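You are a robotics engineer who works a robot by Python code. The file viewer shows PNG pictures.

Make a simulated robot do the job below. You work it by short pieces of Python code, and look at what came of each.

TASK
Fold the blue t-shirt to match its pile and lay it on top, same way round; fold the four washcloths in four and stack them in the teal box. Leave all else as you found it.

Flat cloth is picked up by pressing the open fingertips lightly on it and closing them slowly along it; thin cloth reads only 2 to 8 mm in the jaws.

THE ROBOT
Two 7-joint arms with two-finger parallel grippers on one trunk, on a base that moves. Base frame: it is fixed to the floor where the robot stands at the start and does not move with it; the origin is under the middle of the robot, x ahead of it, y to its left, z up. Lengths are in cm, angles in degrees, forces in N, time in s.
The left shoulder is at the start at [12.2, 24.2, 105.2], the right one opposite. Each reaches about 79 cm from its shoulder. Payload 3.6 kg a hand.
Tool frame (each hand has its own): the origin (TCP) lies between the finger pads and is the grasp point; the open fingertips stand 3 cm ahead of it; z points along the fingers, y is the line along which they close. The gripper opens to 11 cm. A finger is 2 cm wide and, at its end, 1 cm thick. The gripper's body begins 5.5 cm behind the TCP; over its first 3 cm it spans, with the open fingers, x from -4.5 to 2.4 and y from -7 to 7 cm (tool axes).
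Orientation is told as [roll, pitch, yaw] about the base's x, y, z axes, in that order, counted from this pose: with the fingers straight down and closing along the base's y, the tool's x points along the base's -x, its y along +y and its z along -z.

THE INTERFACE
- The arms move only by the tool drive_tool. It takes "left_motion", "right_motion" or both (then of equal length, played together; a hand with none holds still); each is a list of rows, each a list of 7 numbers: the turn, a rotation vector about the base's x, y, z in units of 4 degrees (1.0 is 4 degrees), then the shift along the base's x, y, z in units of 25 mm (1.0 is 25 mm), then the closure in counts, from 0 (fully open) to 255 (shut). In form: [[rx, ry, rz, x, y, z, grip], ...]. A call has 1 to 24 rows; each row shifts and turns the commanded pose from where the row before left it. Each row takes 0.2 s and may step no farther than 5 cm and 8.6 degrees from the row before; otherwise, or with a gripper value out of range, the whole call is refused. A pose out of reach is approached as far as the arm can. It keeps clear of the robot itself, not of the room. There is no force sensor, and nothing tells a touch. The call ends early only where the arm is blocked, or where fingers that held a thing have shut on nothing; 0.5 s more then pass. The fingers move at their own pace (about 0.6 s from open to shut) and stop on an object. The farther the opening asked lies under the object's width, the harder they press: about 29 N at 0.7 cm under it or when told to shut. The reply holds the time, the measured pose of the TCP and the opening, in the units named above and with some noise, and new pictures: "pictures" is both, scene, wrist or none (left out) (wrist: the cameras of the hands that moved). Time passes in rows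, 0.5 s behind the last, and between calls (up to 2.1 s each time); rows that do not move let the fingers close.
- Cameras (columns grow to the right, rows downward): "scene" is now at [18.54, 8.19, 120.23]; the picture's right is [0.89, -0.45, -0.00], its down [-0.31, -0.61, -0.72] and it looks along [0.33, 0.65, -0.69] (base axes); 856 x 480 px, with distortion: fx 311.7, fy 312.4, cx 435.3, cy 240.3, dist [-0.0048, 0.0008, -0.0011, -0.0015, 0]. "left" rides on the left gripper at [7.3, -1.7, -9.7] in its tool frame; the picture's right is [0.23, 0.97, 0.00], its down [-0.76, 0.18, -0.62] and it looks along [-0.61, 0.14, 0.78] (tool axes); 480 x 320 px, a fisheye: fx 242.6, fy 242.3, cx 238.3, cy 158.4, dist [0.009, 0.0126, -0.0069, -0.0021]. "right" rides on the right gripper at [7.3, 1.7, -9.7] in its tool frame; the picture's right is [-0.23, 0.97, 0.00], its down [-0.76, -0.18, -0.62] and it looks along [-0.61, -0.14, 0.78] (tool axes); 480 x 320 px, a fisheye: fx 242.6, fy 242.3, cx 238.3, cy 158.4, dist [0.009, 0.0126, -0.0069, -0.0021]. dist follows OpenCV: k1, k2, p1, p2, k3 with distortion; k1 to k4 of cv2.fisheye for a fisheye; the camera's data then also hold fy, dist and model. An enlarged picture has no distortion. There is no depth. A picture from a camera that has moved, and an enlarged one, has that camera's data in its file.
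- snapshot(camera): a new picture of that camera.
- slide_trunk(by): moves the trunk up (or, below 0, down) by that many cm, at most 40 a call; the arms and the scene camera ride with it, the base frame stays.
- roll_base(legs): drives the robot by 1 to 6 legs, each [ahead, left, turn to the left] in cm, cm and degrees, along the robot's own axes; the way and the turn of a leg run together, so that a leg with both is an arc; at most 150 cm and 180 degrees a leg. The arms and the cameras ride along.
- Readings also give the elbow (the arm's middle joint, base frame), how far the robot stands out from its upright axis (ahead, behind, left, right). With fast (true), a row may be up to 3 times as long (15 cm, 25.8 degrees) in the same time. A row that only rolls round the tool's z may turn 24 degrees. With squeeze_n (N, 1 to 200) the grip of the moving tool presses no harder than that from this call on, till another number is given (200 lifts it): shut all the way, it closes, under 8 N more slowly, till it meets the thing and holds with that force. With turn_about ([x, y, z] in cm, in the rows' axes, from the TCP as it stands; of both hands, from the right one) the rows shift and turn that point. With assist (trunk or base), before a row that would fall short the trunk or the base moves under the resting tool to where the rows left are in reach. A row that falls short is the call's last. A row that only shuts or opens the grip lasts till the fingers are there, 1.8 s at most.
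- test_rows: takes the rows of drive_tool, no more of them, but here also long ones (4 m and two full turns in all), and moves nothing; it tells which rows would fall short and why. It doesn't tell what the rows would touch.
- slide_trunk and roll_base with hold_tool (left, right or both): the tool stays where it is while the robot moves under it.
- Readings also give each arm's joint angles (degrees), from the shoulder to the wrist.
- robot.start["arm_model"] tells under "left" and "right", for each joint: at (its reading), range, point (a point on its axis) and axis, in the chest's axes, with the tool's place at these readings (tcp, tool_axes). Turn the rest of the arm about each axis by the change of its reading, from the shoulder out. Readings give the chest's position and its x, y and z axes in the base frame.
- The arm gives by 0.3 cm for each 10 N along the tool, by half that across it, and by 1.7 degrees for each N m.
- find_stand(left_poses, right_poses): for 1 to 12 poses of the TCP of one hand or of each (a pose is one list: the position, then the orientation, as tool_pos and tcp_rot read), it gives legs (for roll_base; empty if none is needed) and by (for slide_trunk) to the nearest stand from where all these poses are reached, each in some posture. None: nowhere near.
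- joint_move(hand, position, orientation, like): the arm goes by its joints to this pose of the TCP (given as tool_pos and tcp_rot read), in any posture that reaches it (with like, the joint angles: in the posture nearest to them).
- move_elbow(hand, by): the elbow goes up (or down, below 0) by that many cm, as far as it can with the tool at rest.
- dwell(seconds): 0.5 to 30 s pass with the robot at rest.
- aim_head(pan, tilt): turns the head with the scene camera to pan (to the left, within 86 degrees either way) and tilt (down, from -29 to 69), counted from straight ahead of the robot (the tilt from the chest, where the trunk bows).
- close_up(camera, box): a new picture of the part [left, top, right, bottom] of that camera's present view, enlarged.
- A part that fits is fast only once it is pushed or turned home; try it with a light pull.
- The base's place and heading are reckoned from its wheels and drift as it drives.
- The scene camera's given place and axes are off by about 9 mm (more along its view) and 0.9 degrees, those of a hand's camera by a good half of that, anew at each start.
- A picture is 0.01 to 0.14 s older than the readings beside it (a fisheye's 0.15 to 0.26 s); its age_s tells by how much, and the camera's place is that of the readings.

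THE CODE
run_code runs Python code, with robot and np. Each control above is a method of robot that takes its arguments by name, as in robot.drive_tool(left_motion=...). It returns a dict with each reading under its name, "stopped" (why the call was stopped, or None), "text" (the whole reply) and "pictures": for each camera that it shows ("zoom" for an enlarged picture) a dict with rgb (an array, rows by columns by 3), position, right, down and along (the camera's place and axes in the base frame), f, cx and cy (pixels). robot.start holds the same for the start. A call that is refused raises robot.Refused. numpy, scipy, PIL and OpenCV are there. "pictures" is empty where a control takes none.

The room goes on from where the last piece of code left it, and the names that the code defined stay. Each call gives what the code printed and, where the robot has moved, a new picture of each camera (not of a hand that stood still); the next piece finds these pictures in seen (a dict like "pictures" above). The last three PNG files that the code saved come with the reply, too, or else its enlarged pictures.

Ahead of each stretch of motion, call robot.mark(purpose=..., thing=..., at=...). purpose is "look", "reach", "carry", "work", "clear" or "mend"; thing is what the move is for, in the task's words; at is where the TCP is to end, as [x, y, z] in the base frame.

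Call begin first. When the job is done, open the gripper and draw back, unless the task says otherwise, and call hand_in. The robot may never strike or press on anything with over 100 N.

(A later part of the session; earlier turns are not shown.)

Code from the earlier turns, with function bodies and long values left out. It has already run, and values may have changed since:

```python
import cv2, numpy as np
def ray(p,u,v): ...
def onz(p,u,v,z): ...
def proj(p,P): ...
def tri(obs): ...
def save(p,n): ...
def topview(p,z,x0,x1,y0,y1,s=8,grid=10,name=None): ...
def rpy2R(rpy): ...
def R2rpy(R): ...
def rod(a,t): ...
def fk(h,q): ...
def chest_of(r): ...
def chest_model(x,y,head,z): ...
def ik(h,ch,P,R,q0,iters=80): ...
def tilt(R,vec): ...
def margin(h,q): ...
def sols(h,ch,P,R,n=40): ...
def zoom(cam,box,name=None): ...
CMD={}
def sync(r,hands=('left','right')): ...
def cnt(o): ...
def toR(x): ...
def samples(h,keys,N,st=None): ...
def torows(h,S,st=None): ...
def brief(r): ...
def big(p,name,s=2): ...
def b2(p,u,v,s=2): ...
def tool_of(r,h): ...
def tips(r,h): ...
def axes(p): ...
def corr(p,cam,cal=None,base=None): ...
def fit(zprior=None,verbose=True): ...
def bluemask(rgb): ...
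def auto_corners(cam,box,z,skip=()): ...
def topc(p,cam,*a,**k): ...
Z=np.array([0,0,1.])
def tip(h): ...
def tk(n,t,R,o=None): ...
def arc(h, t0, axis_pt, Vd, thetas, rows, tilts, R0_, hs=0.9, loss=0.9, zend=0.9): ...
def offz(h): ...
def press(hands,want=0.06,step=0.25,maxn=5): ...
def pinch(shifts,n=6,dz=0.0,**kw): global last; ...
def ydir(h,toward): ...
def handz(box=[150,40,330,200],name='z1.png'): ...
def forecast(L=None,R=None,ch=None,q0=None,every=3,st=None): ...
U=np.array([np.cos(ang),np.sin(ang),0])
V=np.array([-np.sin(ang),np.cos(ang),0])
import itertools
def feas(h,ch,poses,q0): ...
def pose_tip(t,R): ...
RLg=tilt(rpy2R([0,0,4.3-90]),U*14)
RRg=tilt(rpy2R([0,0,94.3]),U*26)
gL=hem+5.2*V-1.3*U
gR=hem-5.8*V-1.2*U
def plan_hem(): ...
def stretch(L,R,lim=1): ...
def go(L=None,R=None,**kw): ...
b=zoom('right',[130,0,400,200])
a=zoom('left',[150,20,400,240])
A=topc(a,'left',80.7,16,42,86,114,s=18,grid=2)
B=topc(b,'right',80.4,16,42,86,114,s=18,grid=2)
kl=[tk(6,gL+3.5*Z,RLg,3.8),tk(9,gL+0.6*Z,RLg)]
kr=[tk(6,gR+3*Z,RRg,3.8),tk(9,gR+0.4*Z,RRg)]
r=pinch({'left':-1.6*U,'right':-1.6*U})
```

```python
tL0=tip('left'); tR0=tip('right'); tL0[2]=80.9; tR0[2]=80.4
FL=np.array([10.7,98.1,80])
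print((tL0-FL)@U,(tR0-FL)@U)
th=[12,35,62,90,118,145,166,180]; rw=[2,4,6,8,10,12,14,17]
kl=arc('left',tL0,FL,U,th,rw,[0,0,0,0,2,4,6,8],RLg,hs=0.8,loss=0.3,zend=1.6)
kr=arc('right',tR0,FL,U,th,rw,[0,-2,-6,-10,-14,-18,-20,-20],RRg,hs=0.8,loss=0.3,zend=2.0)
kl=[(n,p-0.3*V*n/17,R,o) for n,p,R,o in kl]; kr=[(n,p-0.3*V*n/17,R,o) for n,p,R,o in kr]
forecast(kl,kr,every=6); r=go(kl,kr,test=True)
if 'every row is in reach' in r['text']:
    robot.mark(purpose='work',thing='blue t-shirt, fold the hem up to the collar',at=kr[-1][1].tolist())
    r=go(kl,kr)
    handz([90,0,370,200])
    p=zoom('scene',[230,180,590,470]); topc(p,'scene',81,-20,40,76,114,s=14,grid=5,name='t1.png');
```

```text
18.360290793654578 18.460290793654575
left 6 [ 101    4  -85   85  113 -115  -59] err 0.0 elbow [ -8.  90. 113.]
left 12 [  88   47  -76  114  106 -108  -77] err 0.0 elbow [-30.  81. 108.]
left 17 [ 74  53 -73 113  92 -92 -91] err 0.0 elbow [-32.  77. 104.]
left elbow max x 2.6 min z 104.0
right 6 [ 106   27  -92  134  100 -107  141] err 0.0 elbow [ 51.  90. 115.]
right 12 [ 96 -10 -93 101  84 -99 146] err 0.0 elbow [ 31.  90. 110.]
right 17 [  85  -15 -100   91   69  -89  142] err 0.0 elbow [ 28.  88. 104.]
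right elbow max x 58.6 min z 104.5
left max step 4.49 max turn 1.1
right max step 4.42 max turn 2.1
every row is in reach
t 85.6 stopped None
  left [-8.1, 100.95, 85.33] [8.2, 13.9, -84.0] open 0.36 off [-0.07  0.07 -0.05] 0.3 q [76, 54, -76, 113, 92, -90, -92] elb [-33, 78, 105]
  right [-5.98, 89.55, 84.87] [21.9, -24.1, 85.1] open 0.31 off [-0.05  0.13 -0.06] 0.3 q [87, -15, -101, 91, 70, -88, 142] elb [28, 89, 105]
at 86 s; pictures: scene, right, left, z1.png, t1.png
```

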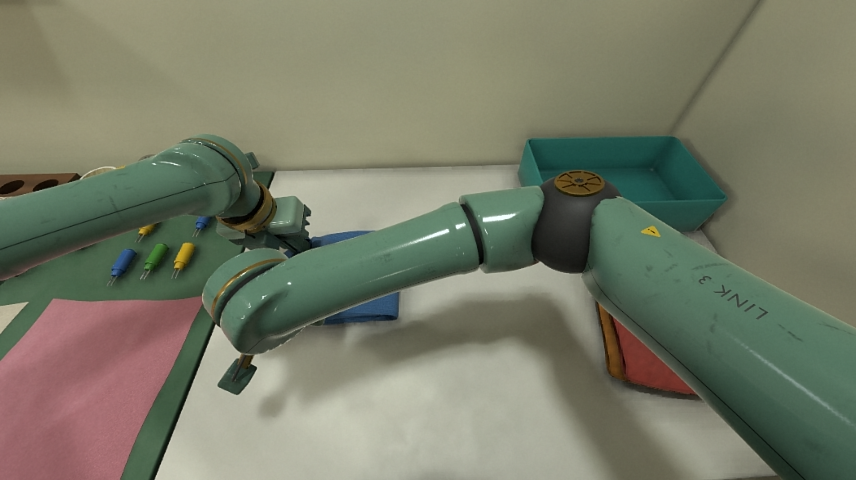

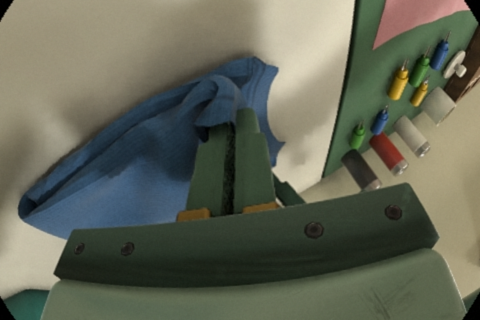

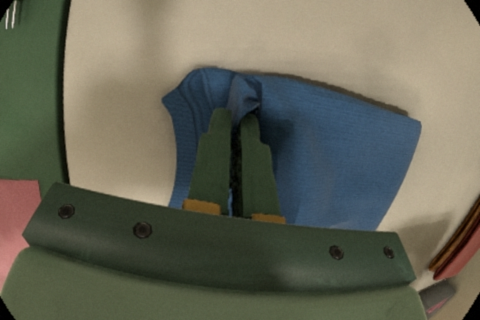

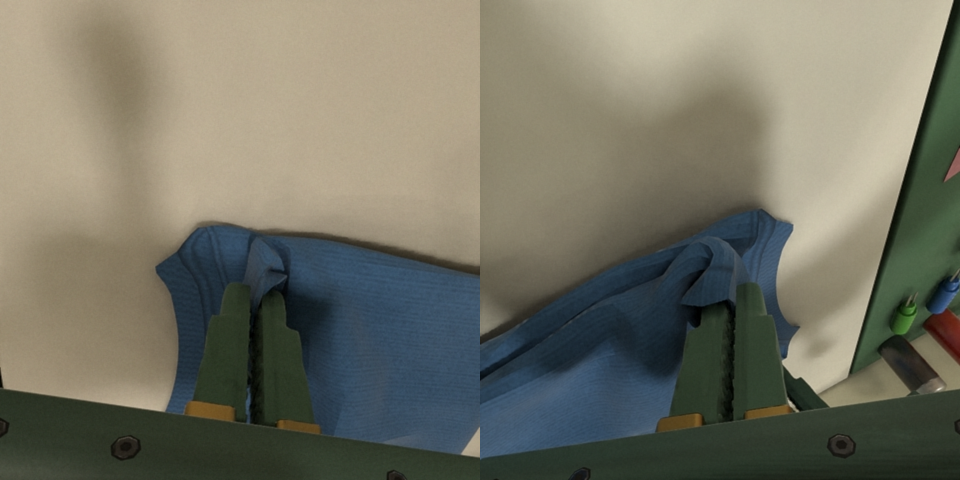

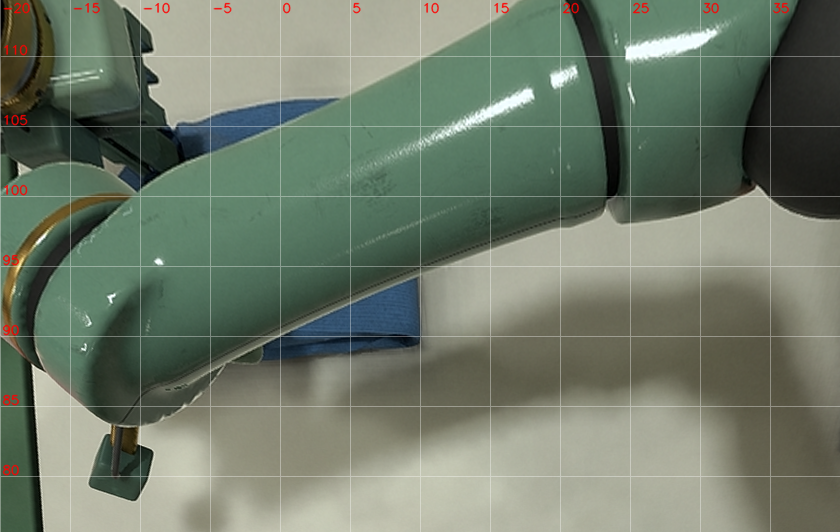

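```python
pa=np.radians(85.0); PA=np.array([np.cos(pa),np.sin(pa),0]); PB=np.array([np.sin(pa),-np.cos(pa),0])  # pile: toward collar, to the right
PC=np.array([51.0,90.3,84.3])
Rl=rpy2R([0,0,-5])
def layposes(tend):
    return [pose_tip(PC+12*PA+23*Z,tilt(Rl,PB*5)),pose_tip(PC+7*PA+16*Z,tilt(Rl,PB*10)),pose_tip(PC-0*PA+9*Z,tilt(Rl,PB*tend*0.6)),pose_tip(PC-8*PA+1.5*Z,tilt(Rl,PB*tend)),pose_tip(PC-13*PA+2*Z,tilt(Rl,PB*tend))]
for hd,z,te in itertools.product((25,32,40,48),(113,120,127),(30,42)):
    ch=chest_model(15.97,50.57,hd,z)
    a=feas('left',ch,layposes(te),[95,10,-92,70,110,-100,30])
    bx=feas('left',ch,[pose_tip([46,116,98],tilt(rpy2R([0,0,0]),[10,0,0])),pose_tip([46,112,82],tilt(rpy2R([0,0,0]),[10,0,0]))],[95,10,-92,70,110,-100,30])
    print(hd,z,te,np.round(a,1),'box',np.round(bx,1))
```

```text
25 113 30 [ 0.  15.4 41.8] box [ 0.  38.9 17.8]
25 113 42 [ 0.  15.4 43.9] box [ 0.  38.9 17.8]
25 120 30 [ 0.  28.2 40. ] box [ 0.  48.9 19.1]
25 120 42 [ 0.  21.7 42.1] box [ 0.  48.9 19.1]
25 127 30 [ 0.  30.1 37.1] box [ 0.  50.2 21.1]
25 127 42 [ 0.  22.4 38.8] box [ 0.  50.2 21.1]
32 113 30 [ 0.  17.1 39. ] box [ 0.  39.6 17.8]
32 113 42 [ 0.  13.4 40.9] box [ 0.  39.6 17.8]
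32 120 30 [ 0.  23.7 37.2] box [ 0.  49.1 18.9]
32 120 42 [ 0.  14.3 39.2] box [ 0.  49.1 18.9]
32 127 30 [ 0.  23.1 34.4] box [ 0.  49.4 21.2]
32 127 42 [ 0. 15. 36.] box [ 0.  49.4 21.2]
40 113 30 [ 0.  14.5 35.8] box [ 0.  40.8 18.2]
40 113 42 [ 0.   5.2 37.5] box [ 0.  40.8 18.2]
40 120 30 [ 0.  14.6 34.1] box [ 0.  49.8 19.1]
40 120 42 [ 0.   5.9 35.9] box [ 0.  49.8 19.1]
40 127 30 [ 0.  14.  31.6] box [ 0.  26.2 23.2]
40 127 42 [ 0.   6.6 32.8] box [ 0.  26.2 23.2]
48 113 30 [ 0.   5.7 32.7] box [ 0.  42.2 19.3]
48 113 42 [ 0.   2.  33.7] box [ 0.  42.2 19.3]
48 120 30 [ 0.   5.6 31.2] box [ 0.  35.  20.6]
48 120 42 [ 0.   2.  31.6] box [ 0.  35.  20.6]
48 127 30 [ 0.   4.9 28.9] box [ 2.1  2.  24.1]
48 127 42 [ 0.  2. 29.] box [ 2.1  2.  24.1]
at 86 s; pictures: none, as the robot has not moved
```

```python
tl_=tip('left'); tr_=tip('right'); print(tl_,tr_); RL1=CMD['left']['R']; RR1=CMD['right']['R']
robot.mark(purpose='clear',thing='blue t-shirt, hem',at=[28,80,102])
RLp=rpy2R([0,0,-85.7])
kl=[tk(2,tl_-0.5*U+0.1*Z,RL1,2.4),tk(6,tl_-4.0*U-0.2*Z,RLg,2.4),tk(9,tl_-4.0*U+6*Z,RLg,3.5),tk(17,[4,99,93],RLp,4.6)]
kr=[tk(2,tr_-0.5*U+0.3*Z,RR1,2.4),tk(6,tr_-3.8*U+0.1*Z,RR1,2.4),tk(9,tr_-3.0*U+6*Z-2*V,RR1,3.5),tk(17,[24,86,94],tilt(rpy2R([0,0,100]),U*15),4.5)]
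forecast(kl,kr,every=9); r=go(kl,kr,test=True)
if 'every row is in reach' in r['text']:
    r=go(kl,kr)
    p=zoom('scene',[230,180,590,470],'z1.png'); a=zoom('left',[60,0,400,240],'z2.png'); topc(a,'left',81,-20,20,80,114,s=18,grid=2,name='t1.png');
```

```text
[ -7.68 101.64  82.5 ] [-6.95 90.66 82.4 ]
left 9 [  86   57  -77  116  103 -105  -87] err 0.0 elbow [-34.  78. 108.]
left 17 [ 101   30  -85  104  129 -116  -65] err 0.0 elbow [-22.  87. 113.]
left elbow max x -22.4 min z 104.8
right 9 [  85  -21  -90   90   76 -103  144] err 0.0 elbow [ 25.  87. 105.]
right 17 [ 103   29  -85  142  122 -120  145] err 0.1 elbow [ 52.  90. 114.]
right elbow max x 51.7 min z 102.3
left max step 2.41 max turn 2.0
right max step 4.89 max turn 3.2
right hand would fall short: row 18 (row 18: the arm would meet the robot's body; short by 4.3 cm and 3.0 degrees; another posture of the arm reaches the last pose; with assist the robot looks for a place from which the rows are in reach)
at 86 s; pictures: scene
```

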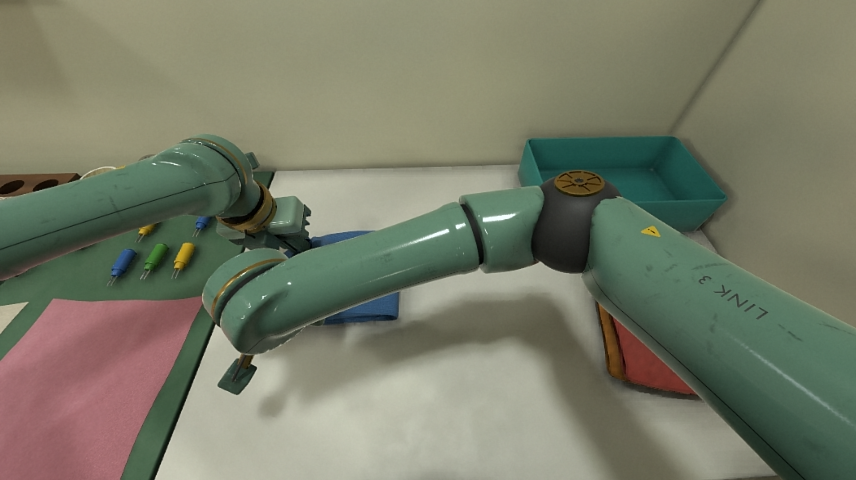

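```python
kr[-1]=tk(17,[29,92,93],tilt(rpy2R([0,0,125]),U*5),4.5)
forecast(kl,kr,every=9); r=go(kl,kr,test=True)
if 'every row is in reach' in r['text']:
    r=go(kl,kr)
    p=zoom('scene',[230,180,590,470],'z1.png'); a=zoom('left',[60,0,400,240],'z2.png'); topc(a,'left',81,-20,20,80,114,s=18,grid=2,name='t1.png');
```

```text
left 9 [  86   57  -77  116  103 -105  -87] err 0.0 elbow [-34.  78. 108.]
left 17 [ 101   30  -85  104  129 -116  -65] err 0.0 elbow [-22.  87. 113.]
left elbow max x -22.4 min z 104.8
right 9 [  85  -21  -90   90   76 -103  144] err 0.0 elbow [ 25.  87. 105.]
right 17 [  95   41  -79  129  127 -121   94] err 0.0 elbow [ 58.  87. 111.]
right elbow max x 57.6 min z 102.3
left max step 2.03 max turn 1.7
right max step 4.75 max turn 4.8
every row is in reach
t 92.1 stopped None
  left [3.98, 99.11, 95.83] [0.3, -0.3, -85.8] open 4.45 off [-0.02  0.11 -0.17] 0.4 q [100, 30, -85, 104, 129, -116, -66] elb [-22, 87, 113]
  right [29.07, 91.89, 95.82] [-2.3, -4.1, 125.1] open 4.4 off [ 0.05  0.15 -0.17] 0.3 q [103, 42, -88, 128, 124, -111, 89] elb [58, 86, 114]
at 92 s; pictures: scene, right, left, z1.png, z2.png, t1.png
```

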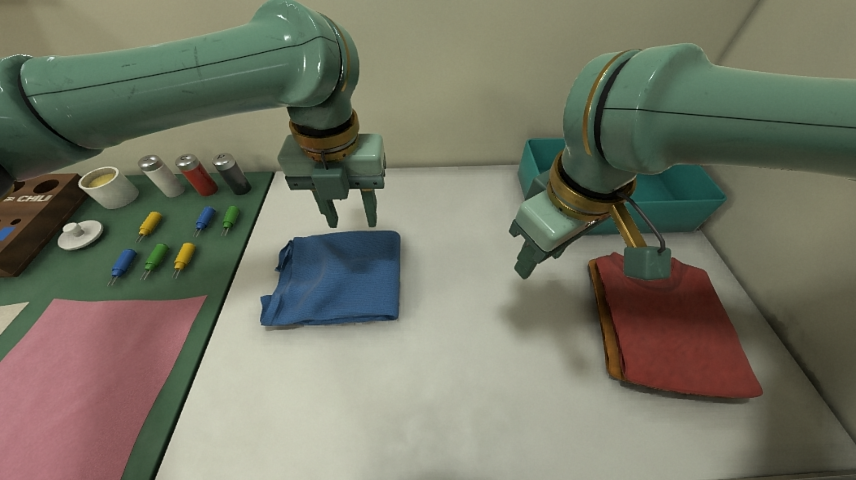

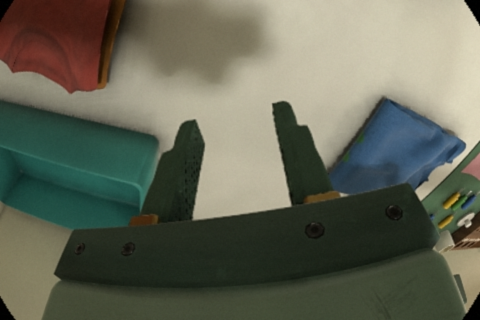

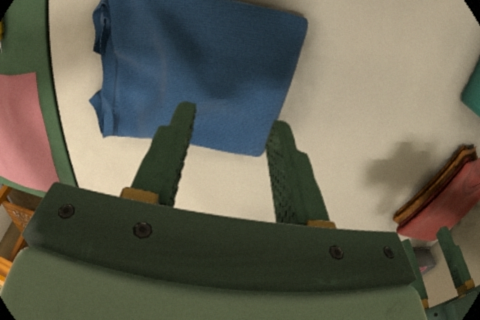

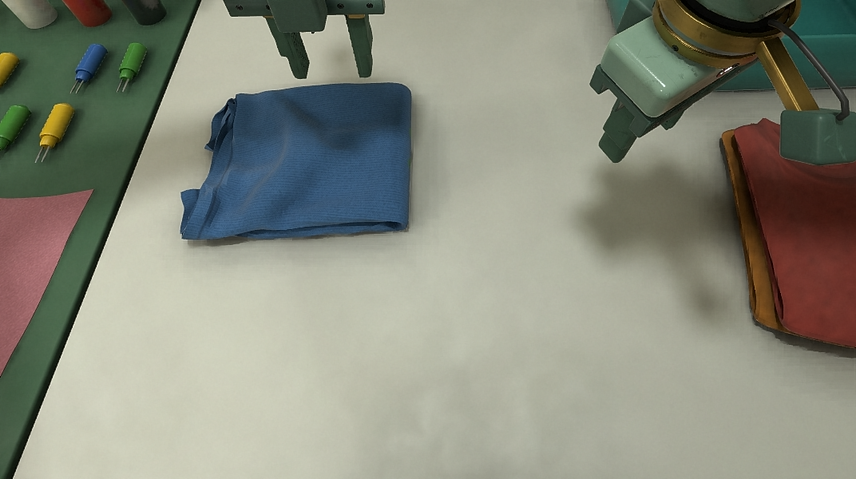

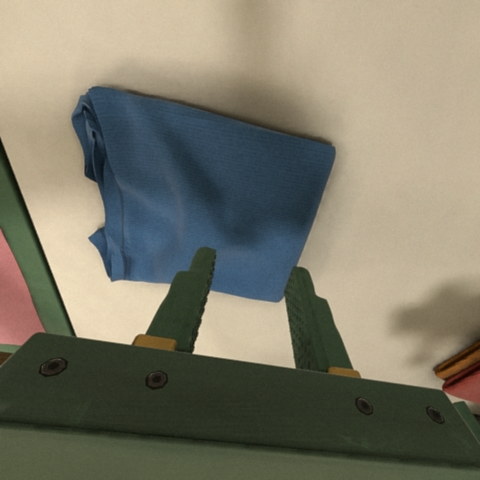

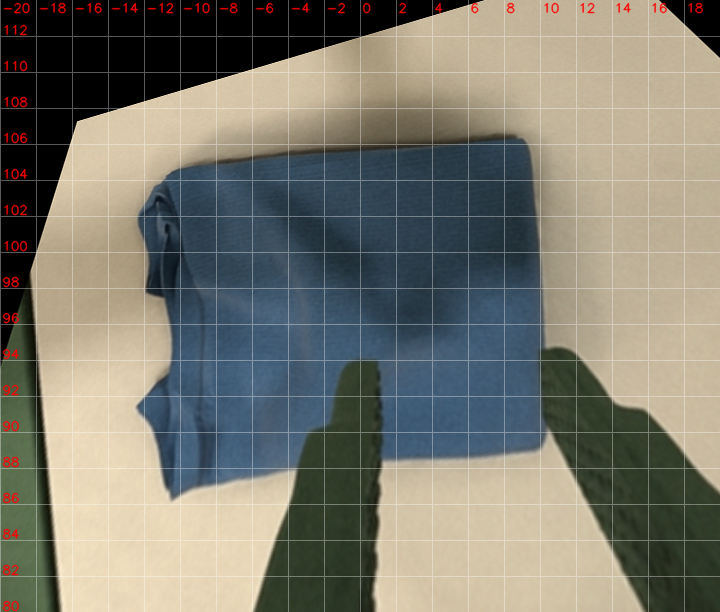

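```python
RP=tilt(rpy2R([0,0,3.5-90]),V*6); print(RP[:,2])
g=np.array([8.2,97.6,80.7])
robot.mark(purpose='reach',thing='folded blue t-shirt',at=[8.5,97.6,83.7])
r=go([tk(6,g+3.5*Z,RP,5.0),tk(9,g,RP)]); press(('left',),want=0.12)
zoom('left',[130,20,350,200],'z1.png');
```

```text
[-0.1  -0.01 -0.99]
t 94.3 stopped None
  left [8.57, 97.72, 83.87] [-6.1, -0.4, -86.8] open 5.07 off [0.06 0.1  0.19] 0.5 q [88, 19, -92, 97, 112, -111, -64] elb [-17, 89, 106]
  right [29.11, 91.8, 95.9] [-2.3, -4.1, 125.1] open 4.4 off [ 0.09  0.06 -0.09] 0.3 q [103, 42, -88, 128, 124, -111, 89] elb [58, 86, 114]
at 94 s; pictures: scene, left, z1.png
```

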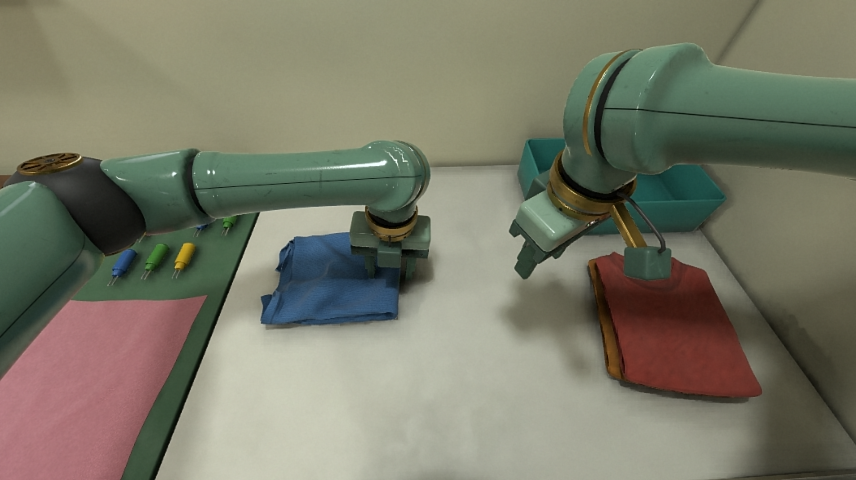

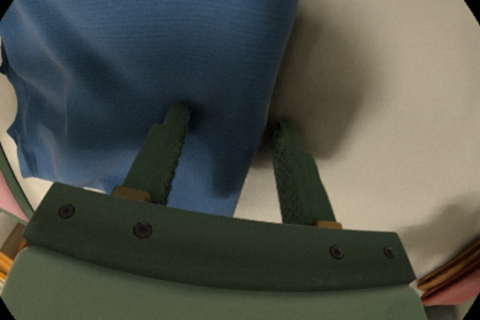

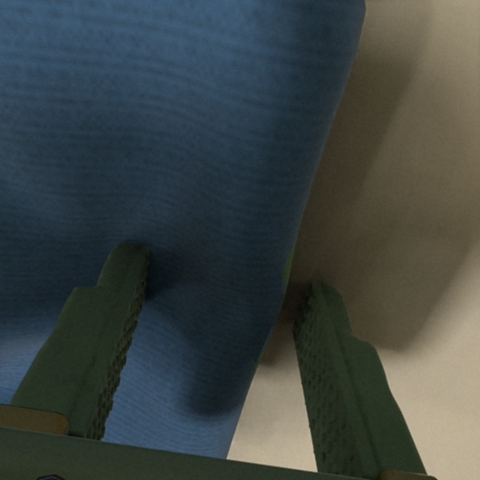

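```python
r=pinch({'left':-2.0*U},n=7)
zoom('left',[130,0,350,180],'z1.png'); zoom('right',[300,70,480,220],'z2.png');
```

```text
t 98.2 stopped None
  left [6.78, 97.65, 84.09] [-5.4, 0.0, -86.8] open 0.83 off [0.26 0.18 0.41] 0.7 q [88, 23, -92, 100, 111, -110, -65] elb [-19, 88, 106]
  right [29.14, 91.78, 95.9] [-2.3, -4.2, 125.1] open 4.4 off [ 0.12  0.04 -0.09] 0.3 q [103, 42, -88, 128, 124, -111, 89] elb [58, 86, 114]
at 98 s; pictures: scene, left, z1.png, z2.png
```

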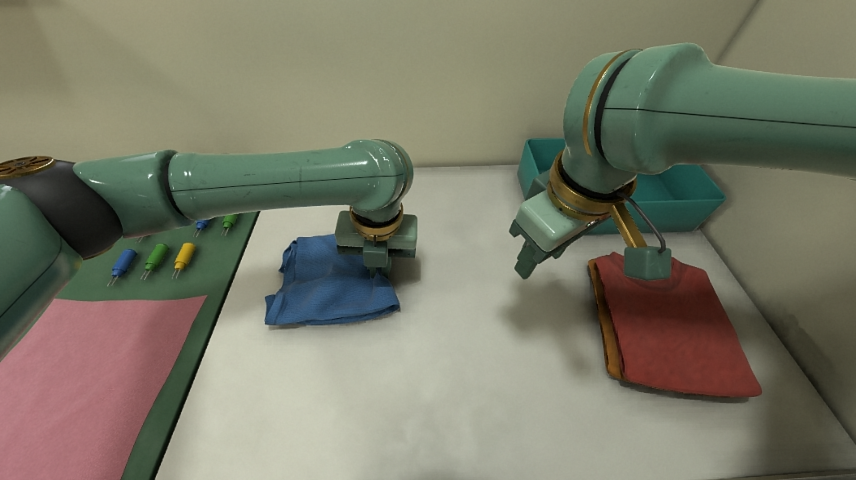

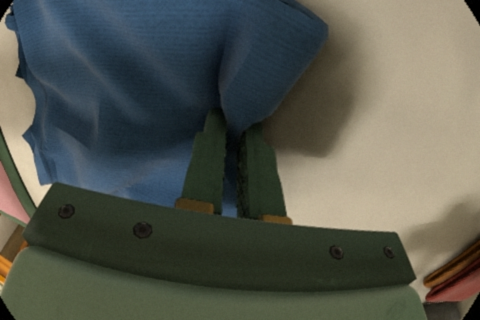

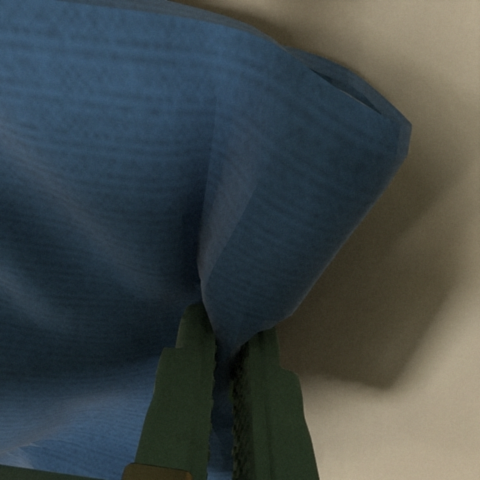

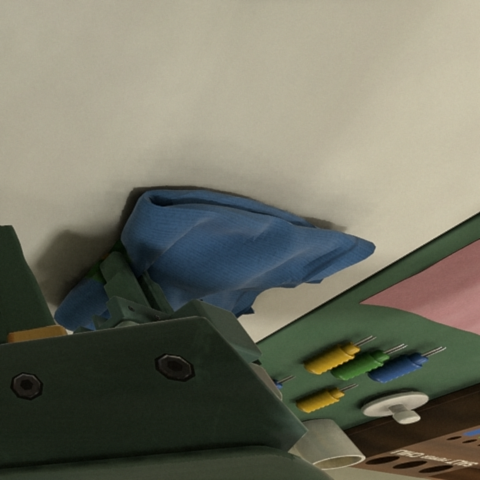

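```python
robot.mark(purpose='carry',thing='folded blue t-shirt to the pile',at=[50,82,88])
t0=tip('left')
r=go([tk(6,t0+9*Z-2.0*U,tilt(RP,-V*6),0)])
zoom('left',[100,0,380,200],'z1.png'); zoom('right',[290,40,480,220],'z2.png'); zoom('scene',[240,150,440,340],'z3.png');
```

```text
t 100.0 stopped None
  left [4.23, 97.41, 92.62] [0.2, -0.1, -86.7] open 0.71 off [ 0.02  0.11 -0.08] 0.3 q [97, 31, -87, 108, 123, -112, -65] elb [-23, 87, 111]
  right [29.09, 91.85, 95.89] [-2.3, -4.1, 125.1] open 4.4 off [ 0.07  0.11 -0.1 ] 0.3 q [103, 42, -88, 128, 124, -111, 89] elb [58, 86, 114]
at 100 s; pictures: scene, left, z1.png, z2.png, z3.png
```

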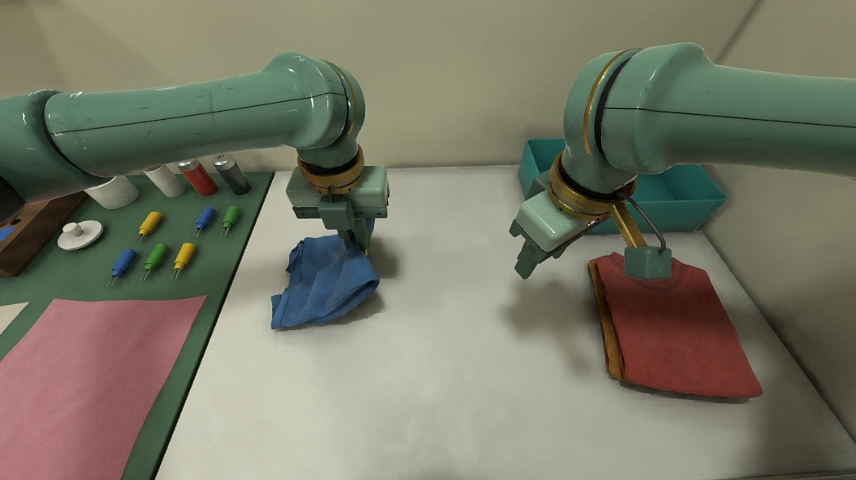

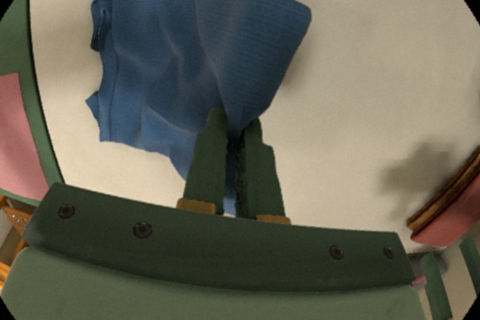

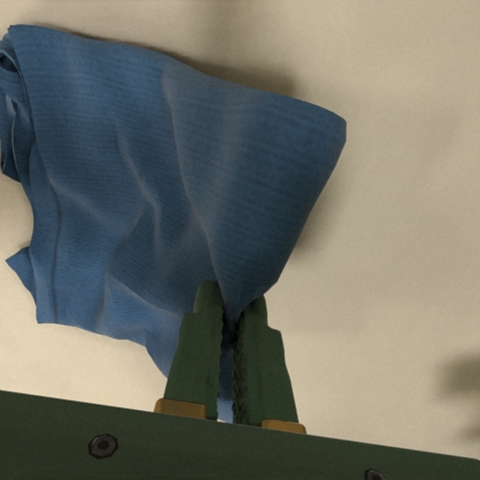

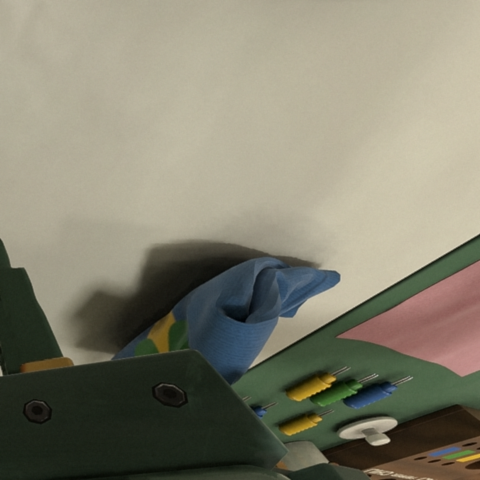

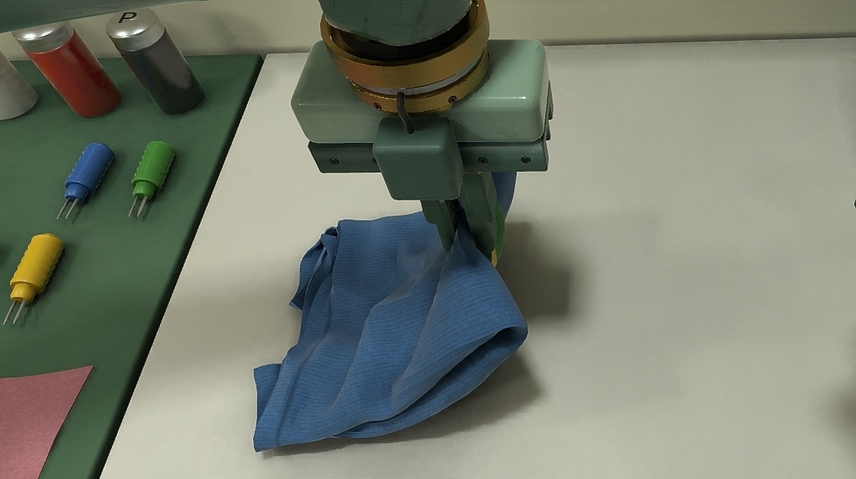

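```python
r=robot.slide_trunk(by=12); last=r; sync(r); brief(r); print(r['chest position'])
def base_of(r): return np.array(r['robot x, y, heading'],float)
def rf(a,l,z,b=None):
    b=base_of(last) if b is None else b; h=np.radians(b[2]); return np.array([b[0]+a*np.cos(h)-l*np.sin(h),b[1]+a*np.sin(h)+l*np.cos(h),z])
def sweep_x(h,q,z,bx,by,h0,h1):
    p,R,pts,_=fk(h,q); S=[(pts[3],7),(pts[4],6),(pts[5],6),(p-8*R[:,2],7.5),(p+3*R[:,2],4),(p+R@np.array([7.3,0,-11]),3.5)]; m=-1e9
    for hd in np.linspace(h0,h1,20):
        c,C=chest_model(bx,by,hd,z); m=max(m,max((c+C@s)[0]+rad for s,rad in S))
    return m
ch=chest_of(last)
for a,l,z,tl in itertools.product((28,34,40),(-12,-5,2),(98,108),(0,30)):
    Rr=tilt(rpy2R([0,0,150]),U*tl); S=samples('right',[(10,rf(a+tl*0.3,l,z),Rr,None)],10); q=np.array(last['right_joint angles'])
    for i in range(10): q,e,el=ik('right',ch,S[0][i],S[1][i],q)
    print(a,l,z,tl,'err %.1f'%e,np.round(q).astype(int),np.round(el),'max x %.1f'%sweep_x('right',q,125.4,12,49.5,32,91.5))
```

```text
t 102.2 stopped None
  left [4.25, 97.51, 104.45] [0.1, -0.1, -86.7] open 0.71 off [0. 0. 0.] 0.0 q [92, 28, -89, 98, 122, -109, -73] elb [-21, 84, 124]
  right [29.06, 91.89, 107.76] [-2.5, -4.2, 125.5] open 4.4 off [0. 0. 0.] 0.0 q [110, 40, -103, 121, 121, -96, 75] elb [57, 83, 131]
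[15.89, 54.43, 125.36]
28 -12 98 0 err 0.0 [  95   35 -110  139  102  -93   75] [ 55.  85. 124.] max x 70.5
28 -12 98 30 err 0.0 [  94   34 -115  138   71 -101   86] [ 55.  85. 123.] max x 70.4
28 -12 108 0 err 0.0 [ 111   36 -101  142  126  -95   74] [ 55.  84. 132.] max x 70.3
28 -12 108 30 err 0.4 [ 112   35 -108  142   94  -99   83] [ 55.  84. 132.] max x 70.1
28 -5 98 0 err 0.0 [  95   19 -108  131  105  -91   82] [ 47.  88. 124.] max x 67.1
28 -5 98 30 err 0.0 [  96   18 -114  130   78 -102   94] [ 46.  88. 124.] max x 66.8
28 -5 108 0 err 0.0 [111  21 -99 133 126 -93  80] [ 48.  87. 133.] max x 66.8
28 -5 108 30 err 0.0 [ 112   20 -106  135   97 -101   91] [ 47.  87. 133.] max x 66.5
28 2 98 0 err 0.0 [  95    6 -106  120  109  -91   83] [ 39.  88. 124.] max x 63.3
28 2 98 30 err 0.0 [  98    4 -113  120   84 -100   96] [ 39.  88. 125.] max x 62.9
28 2 108 0 err 0.0 [110   7 -98 122 127 -93  82] [ 40.  88. 133.] max x 63.1
28 2 108 30 err 0.0 [ 112    6 -104  123  101 -100   93] [ 40.  87. 134.] max x 62.5
34 -12 98 0 err 0.0 [  94   36 -106  128  106  -92   63] [ 55.  84. 124.] max x 70.7
34 -12 98 30 err 0.0 [  92   36 -110  127   72  -93   71] [ 55.  84. 123.] max x 70.7
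34 -12 108 0 err 0.0 [ 109   37 -100  130  127  -98   63] [ 56.  84. 131.] max x 70.6
34 -12 108 30 err 0.0 [ 106   38 -103  132   92  -98   69] [ 56.  84. 129.] max x 70.9
34 -5 98 0 err 0.0 [  95   22 -105  120  109  -92   69] [ 48.  87. 124.] max x 67.6
34 -5 98 30 err 0.0 [  94   21 -110  120   77  -95   79] [ 48.  87. 123.] max x 67.5
34 -5 108 0 err 0.0 [108  23 -99 122 127 -96  69] [ 49.  87. 131.] max x 67.5
34 -5 108 30 err 0.0 [ 107   23 -103  124   95  -98   77] [ 49.  87. 131.] max x 67.6
34 2 98 0 err 0.0 [  94    9 -104  110  111  -92   71] [ 41.  88. 124.] max x 64.2
34 2 98 30 err 0.0 [  95    8 -110  110   81  -95   82] [ 41.  88. 124.] max x 64.0
34 2 108 0 err 0.0 [108  10 -98 112 128 -96  71] [ 41.  88. 131.] max x 64.0
34 2 108 30 err 0.0 [ 108    9 -103  114   98  -98   80] [ 41.  88. 131.] max x 63.9
40 -12 98 0 err 0.0 [  94   34 -104  115  110  -93   51] [ 54.  85. 124.] max x 70.4
40 -12 98 30 err 0.0 [  91   35 -105  115   73  -86   58] [ 55.  85. 122.] max x 70.4
40 -12 108 0 err 0.0 [ 107   35  -99  117  128 -100   53] [ 55.  84. 130.] max x 70.4
40 -12 108 30 err 0.0 [ 103   36 -100  119   90  -93   57] [ 55.  84. 128.] max x 70.7
40 -5 98 0 err 0.0 [  93   22 -103  108  112  -93   57] [ 48.  87. 124.] max x 67.6
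40 -5 98 30 err 0.0 [  92   22 -106  108   76  -89   64] [ 48.  87. 123.] max x 67.6
40 -5 108 0 err 0.0 [106  23 -99 110 128 -99  59] [ 48.  87. 130.] max x 67.5
40 -5 108 30 err 0.0 [ 104   23 -101  112   93  -95   63] [ 49.  87. 129.] max x 67.9
40 2 98 0 err 0.0 [  93    9 -102   98  114  -93   59] [ 41.  88. 123.] max x 64.2
40 2 98 30 err 0.0 [  92    9 -106   98   80  -90   67] [ 41.  88. 123.] max x 64.2
40 2 108 0 err 0.0 [106  10 -98 100 129 -99  61] [ 42.  88. 130.] max x 64.2
40 2 108 30 err 0.0 [ 104   10 -101  102   95  -95   66] [ 42.  88. 129.] max x 64.4
at 102 s; pictures: scene, right, left
```

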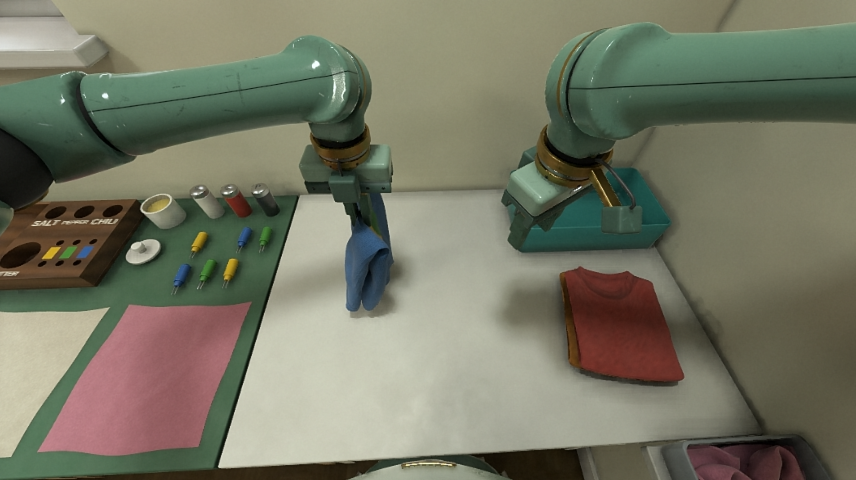

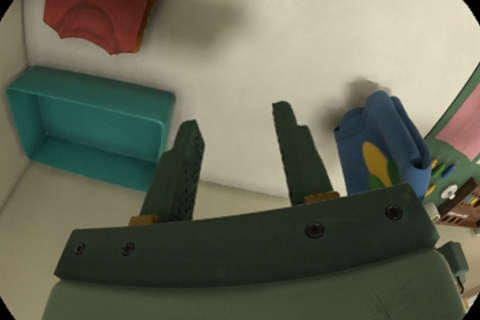

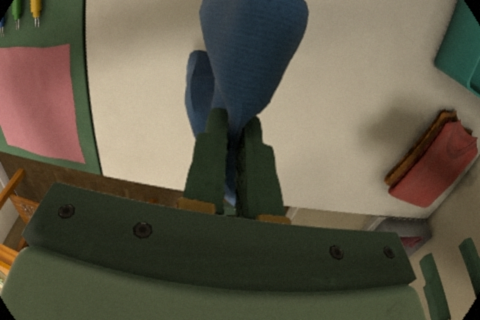

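```python
zoom('scene',[300,170,440,330],'z1.png'); zoom('right',[290,40,470,220],'z2.png'); zoom('left',[130,0,350,160],'z3.png');
```

```text
at 104 s; pictures: z1.png, z2.png, z3.png
```

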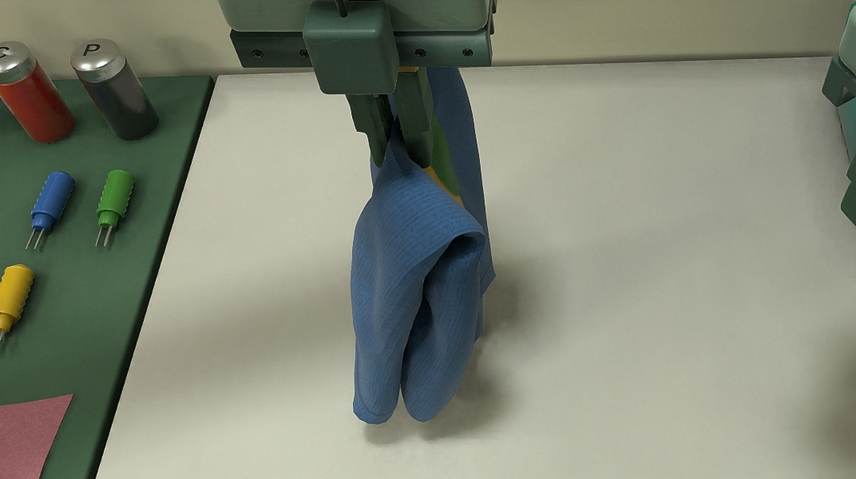

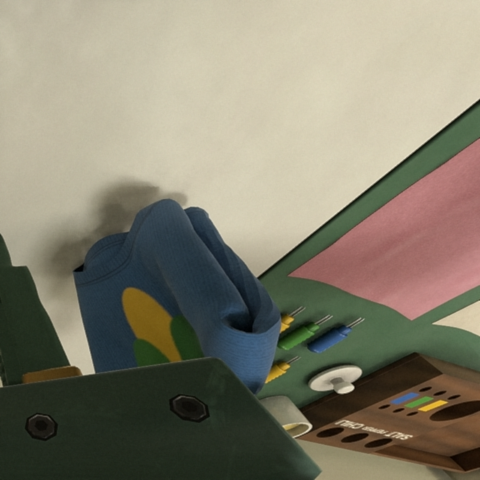

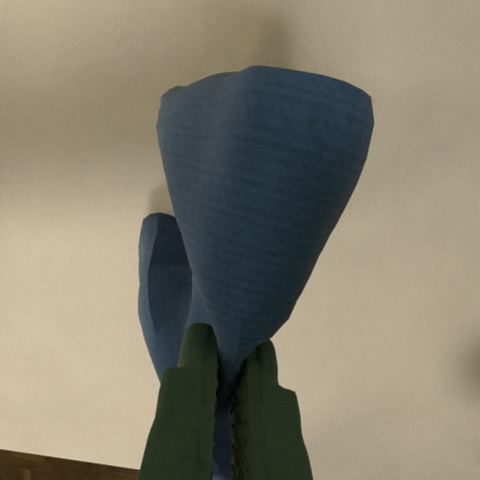

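```python
kl=[tk(4,tip('left')+6*Z-0.5*U,tilt(rpy2R([0,0,-75]),U*0),0),tk(12,rf(46,18,110),rpy2R([0,0,-20]),0)]
kr=[(12,rf(31,-2,104),rpy2R([0,0,140]),4.4)]
q=forecast(kl,kr,every=12); r=go(kl,kr,test=True); print(sweep_x('right',q['right'],125.4,13,49.5,32,91.5))
if 'every row is in reach' in r['text']:
    r=go(kl,kr); print(r['stands out'])
    r=robot.roll_base(legs=[[-1,4,0],[0,0,-59.5]]); last=r; sync(r); brief(r); print(r['robot x, y, heading'],r['stands out'])
```

```text
left 12 [ 114   40 -102  105  137 -105  -16] err 0.0 elbow [-27.  80. 133.]
left elbow max x -21.4 min z 124.3
right 12 [ 105   15 -103  124  119  -91   86] err 0.0 elbow [ 45.  88. 130.]
right elbow max x 56.7 min z 129.6
left max step 2.03 max turn 8.1
right max step 2.0 max turn 1.6
every row is in reach
66.8376898831296
t 107.2 stopped None
  left [-3.33, 96.01, 113.09] [0.1, 0.0, -20.1] open 0.66 off [-0.1  -0.08  0.09] 0.1 q [114, 40, -102, 105, 137, -105, -16] elb [-27, 79, 133]
  right [17.12, 81.53, 104.11] [0.0, 0.3, 139.9] open 4.4 off [-0.04 -0.09  0.11] 0.3 q [106, 15, -103, 123, 120, -90, 85] elb [44, 88, 130]
[52.0, 32.0, 49.0, 36.0]
t 110.8 stopped None
  left [43.66, 87.37, 113.19] [0.1, -0.2, -82.7] open 0.61 off [0. 0. 0.] 0.0 q [114, 40, -102, 105, 137, -105, -16] elb [18, 101, 133]
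  right [40.06, 62.68, 104.16] [0.1, 0.2, 76.9] open 4.4 off [0. 0. 0.] 0.0 q [106, 15, -103, 123, 120, -90, 85] elb [58, 41, 130]
[12.11, 49.71, 28.9] [52.0, 30.0, 49.0, 36.0]
at 111 s; pictures: scene, right, left
```

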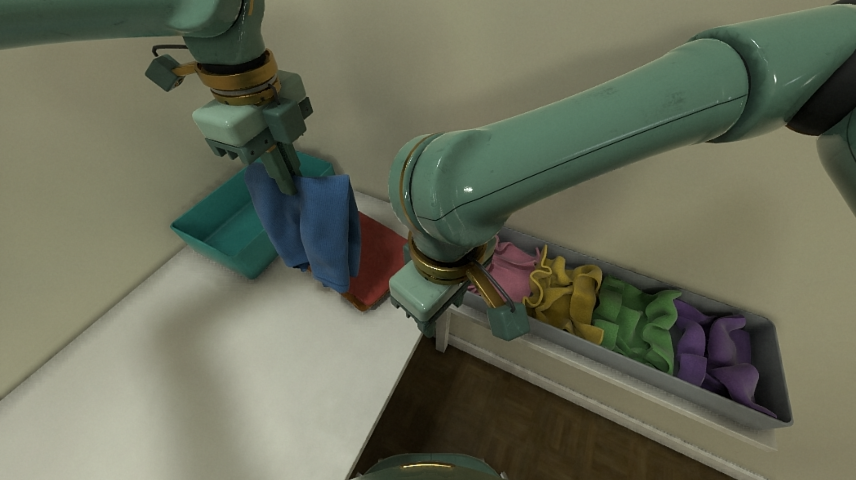

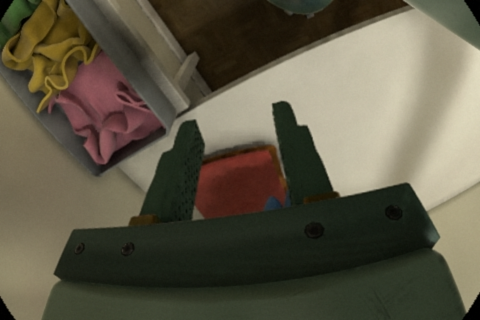

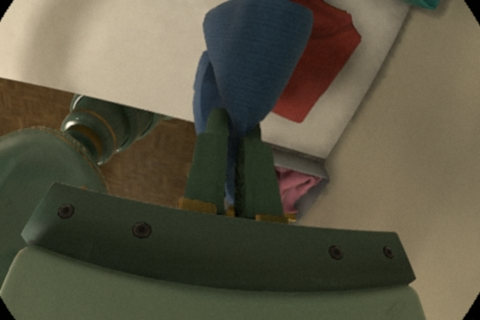

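```python
S5=dict(seen)
A=topc(S5['scene'],'scene',80.0,10,80,55,130,s=10,grid=5); 
a=zoom('left',[230,0,480,220]); b=zoom('right',[120,80,360,240])
B=topc(a,'left',83.8,34,70,70,110,s=14,grid=2); C=topc(b,'right',83.8,34,70,70,110,s=14,grid=2)
save(A,'t1.png'); save(np.hstack([B,C]),'t2.png')
```

```text
at 112 s; pictures: t1.png, t2.png
```

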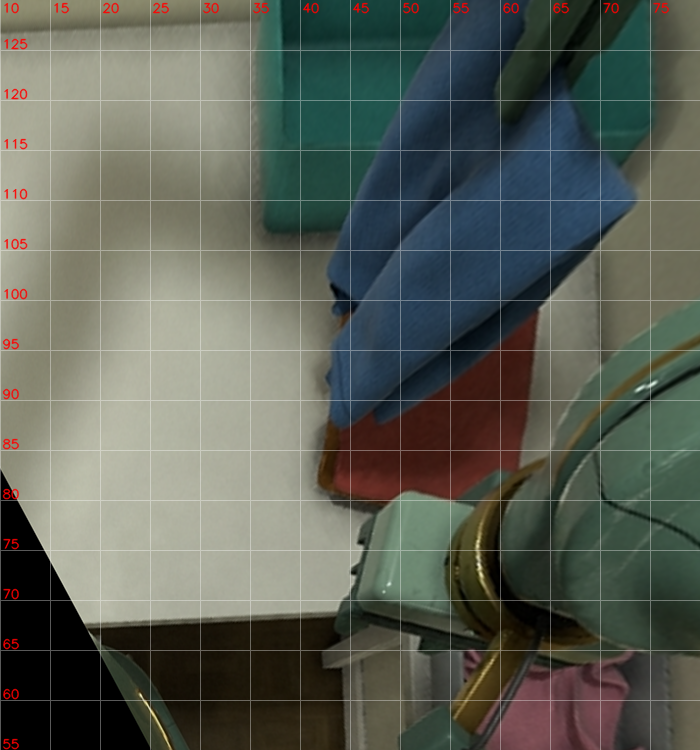

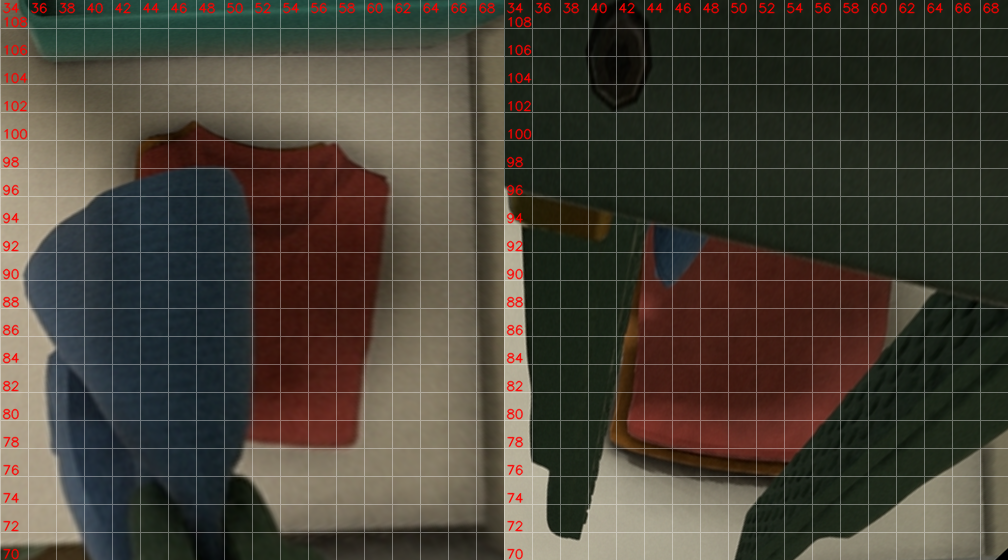

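```python
pa=np.radians(83.7); PA=np.array([np.cos(pa),np.sin(pa),0]); PB=np.array([np.sin(pa),-np.cos(pa),0])
PC=np.array([51.9,89.4,84.3]); Rl=rpy2R([0,0,-6.3])
kl=[tk(12,PC+12.3*PA+24*Z,tilt(Rl,PB*3),0)]
kr=[(12,[47,38,108],rpy2R([0,0,10]),4.4)]
q=forecast(kl,kr,every=12); r=go(kl,kr,test=True)
if 'every row is in reach' in r['text']:
    r=go(kl,kr); print(r['stands out'])
    zoom('scene',[250,90,480,330],'z1.png'); zoom('left',[60,0,420,220],'z2.png')
```

```text
left 12 [ 112   27 -115   59  139 -100   24] err 0.0 elbow [ 24.  97. 132.]
left elbow max x 24.4 min z 132.3
right 6 [ 118   39 -113  142  120  -85  108] err 0.5 elbow [ 58.  27. 134.]
right 7 [ 127   42 -123  142  123  -79  105] err 1.8 elbow [ 57.  25. 137.]
right 8 [ 140   43 -137  142  126  -71   98] err 2.8 elbow [ 54.  23. 141.]
right 9 [ 147   47 -145  142  129  -71   96] err 3.4 elbow [ 53.  20. 141.]
right 10 [ 147   56 -145  142  131  -79  100] err 3.7 elbow [ 52.  16. 139.]
right 11 [ 148   62 -145  142  132  -85  104] err 3.9 elbow [ 52.  13. 137.]
right 12 [ 149   64 -145  142  133  -88  108] err 3.9 elbow [ 51.  12. 136.]
right elbow max x 59.0 min z 130.4
left max step 2.12 max turn 7.9
right max step 3.21 max turn 6.9
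right hand would fall short: row 7, 8, 9, 10, 11 (row 7: joint 4 at its end (1 is at the shoulder); short by 2.9 cm and 6.0 degrees; the last pose is in reach with the trunk moved by 15.0 cm; with assist the robot looks for a place from which the rows are in reach)
at 112 s; pictures: scene
```

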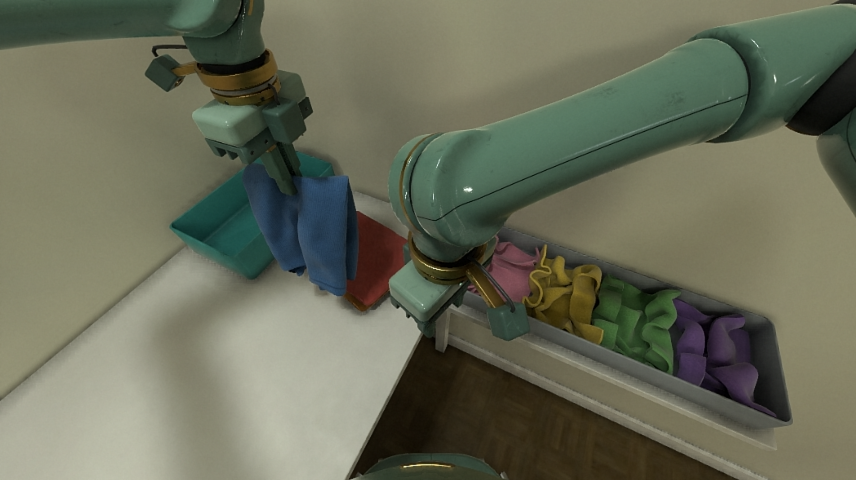

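```python
kr=[(6,[51,53,102],rpy2R([0,0,45]),4.4),(12,[56,44,100],rpy2R([0,0,15]),4.4)]
q=forecast(kl,kr,every=12); r=go(kl,kr,test=True)
if 'every row is in reach' in r['text']:
    r=go(kl,kr); print(r['stands out'])
    zoom('scene',[250,90,480,330],'z1.png'); zoom('left',[60,0,420,220],'z2.png')
```

```text
left 12 [ 112   27 -115   59  139 -100   24] err 0.0 elbow [ 24.  97. 132.]
left elbow max x 24.4 min z 132.3
right 12 [ 108   61 -117  129  109  -87  107] err 0.0 elbow [ 56.  16. 127.]
right elbow max x 59.6 min z 127.5
left max step 2.12 max turn 7.9
right max step 3.29 max turn 6.1
every row is in reach
t 116.0 stopped None
  left [53.24, 101.46, 111.31] [2.9, -0.3, -6.3] open 0.53 off [ 0.01 -0.01  0.01] 0.3 q [111, 27, -113, 59, 138, -101, 25] elb [24, 97, 132]
  right [55.96, 44.08, 99.96] [0.0, -0.1, 15.3] open 4.4 off [-0.04  0.08 -0.04] 0.3 q [108, 62, -118, 130, 109, -87, 106] elb [56, 16, 128]
[66.0, 30.0, 44.0, 57.0]
at 116 s; pictures: scene, right, left, z1.png, z2.png
```

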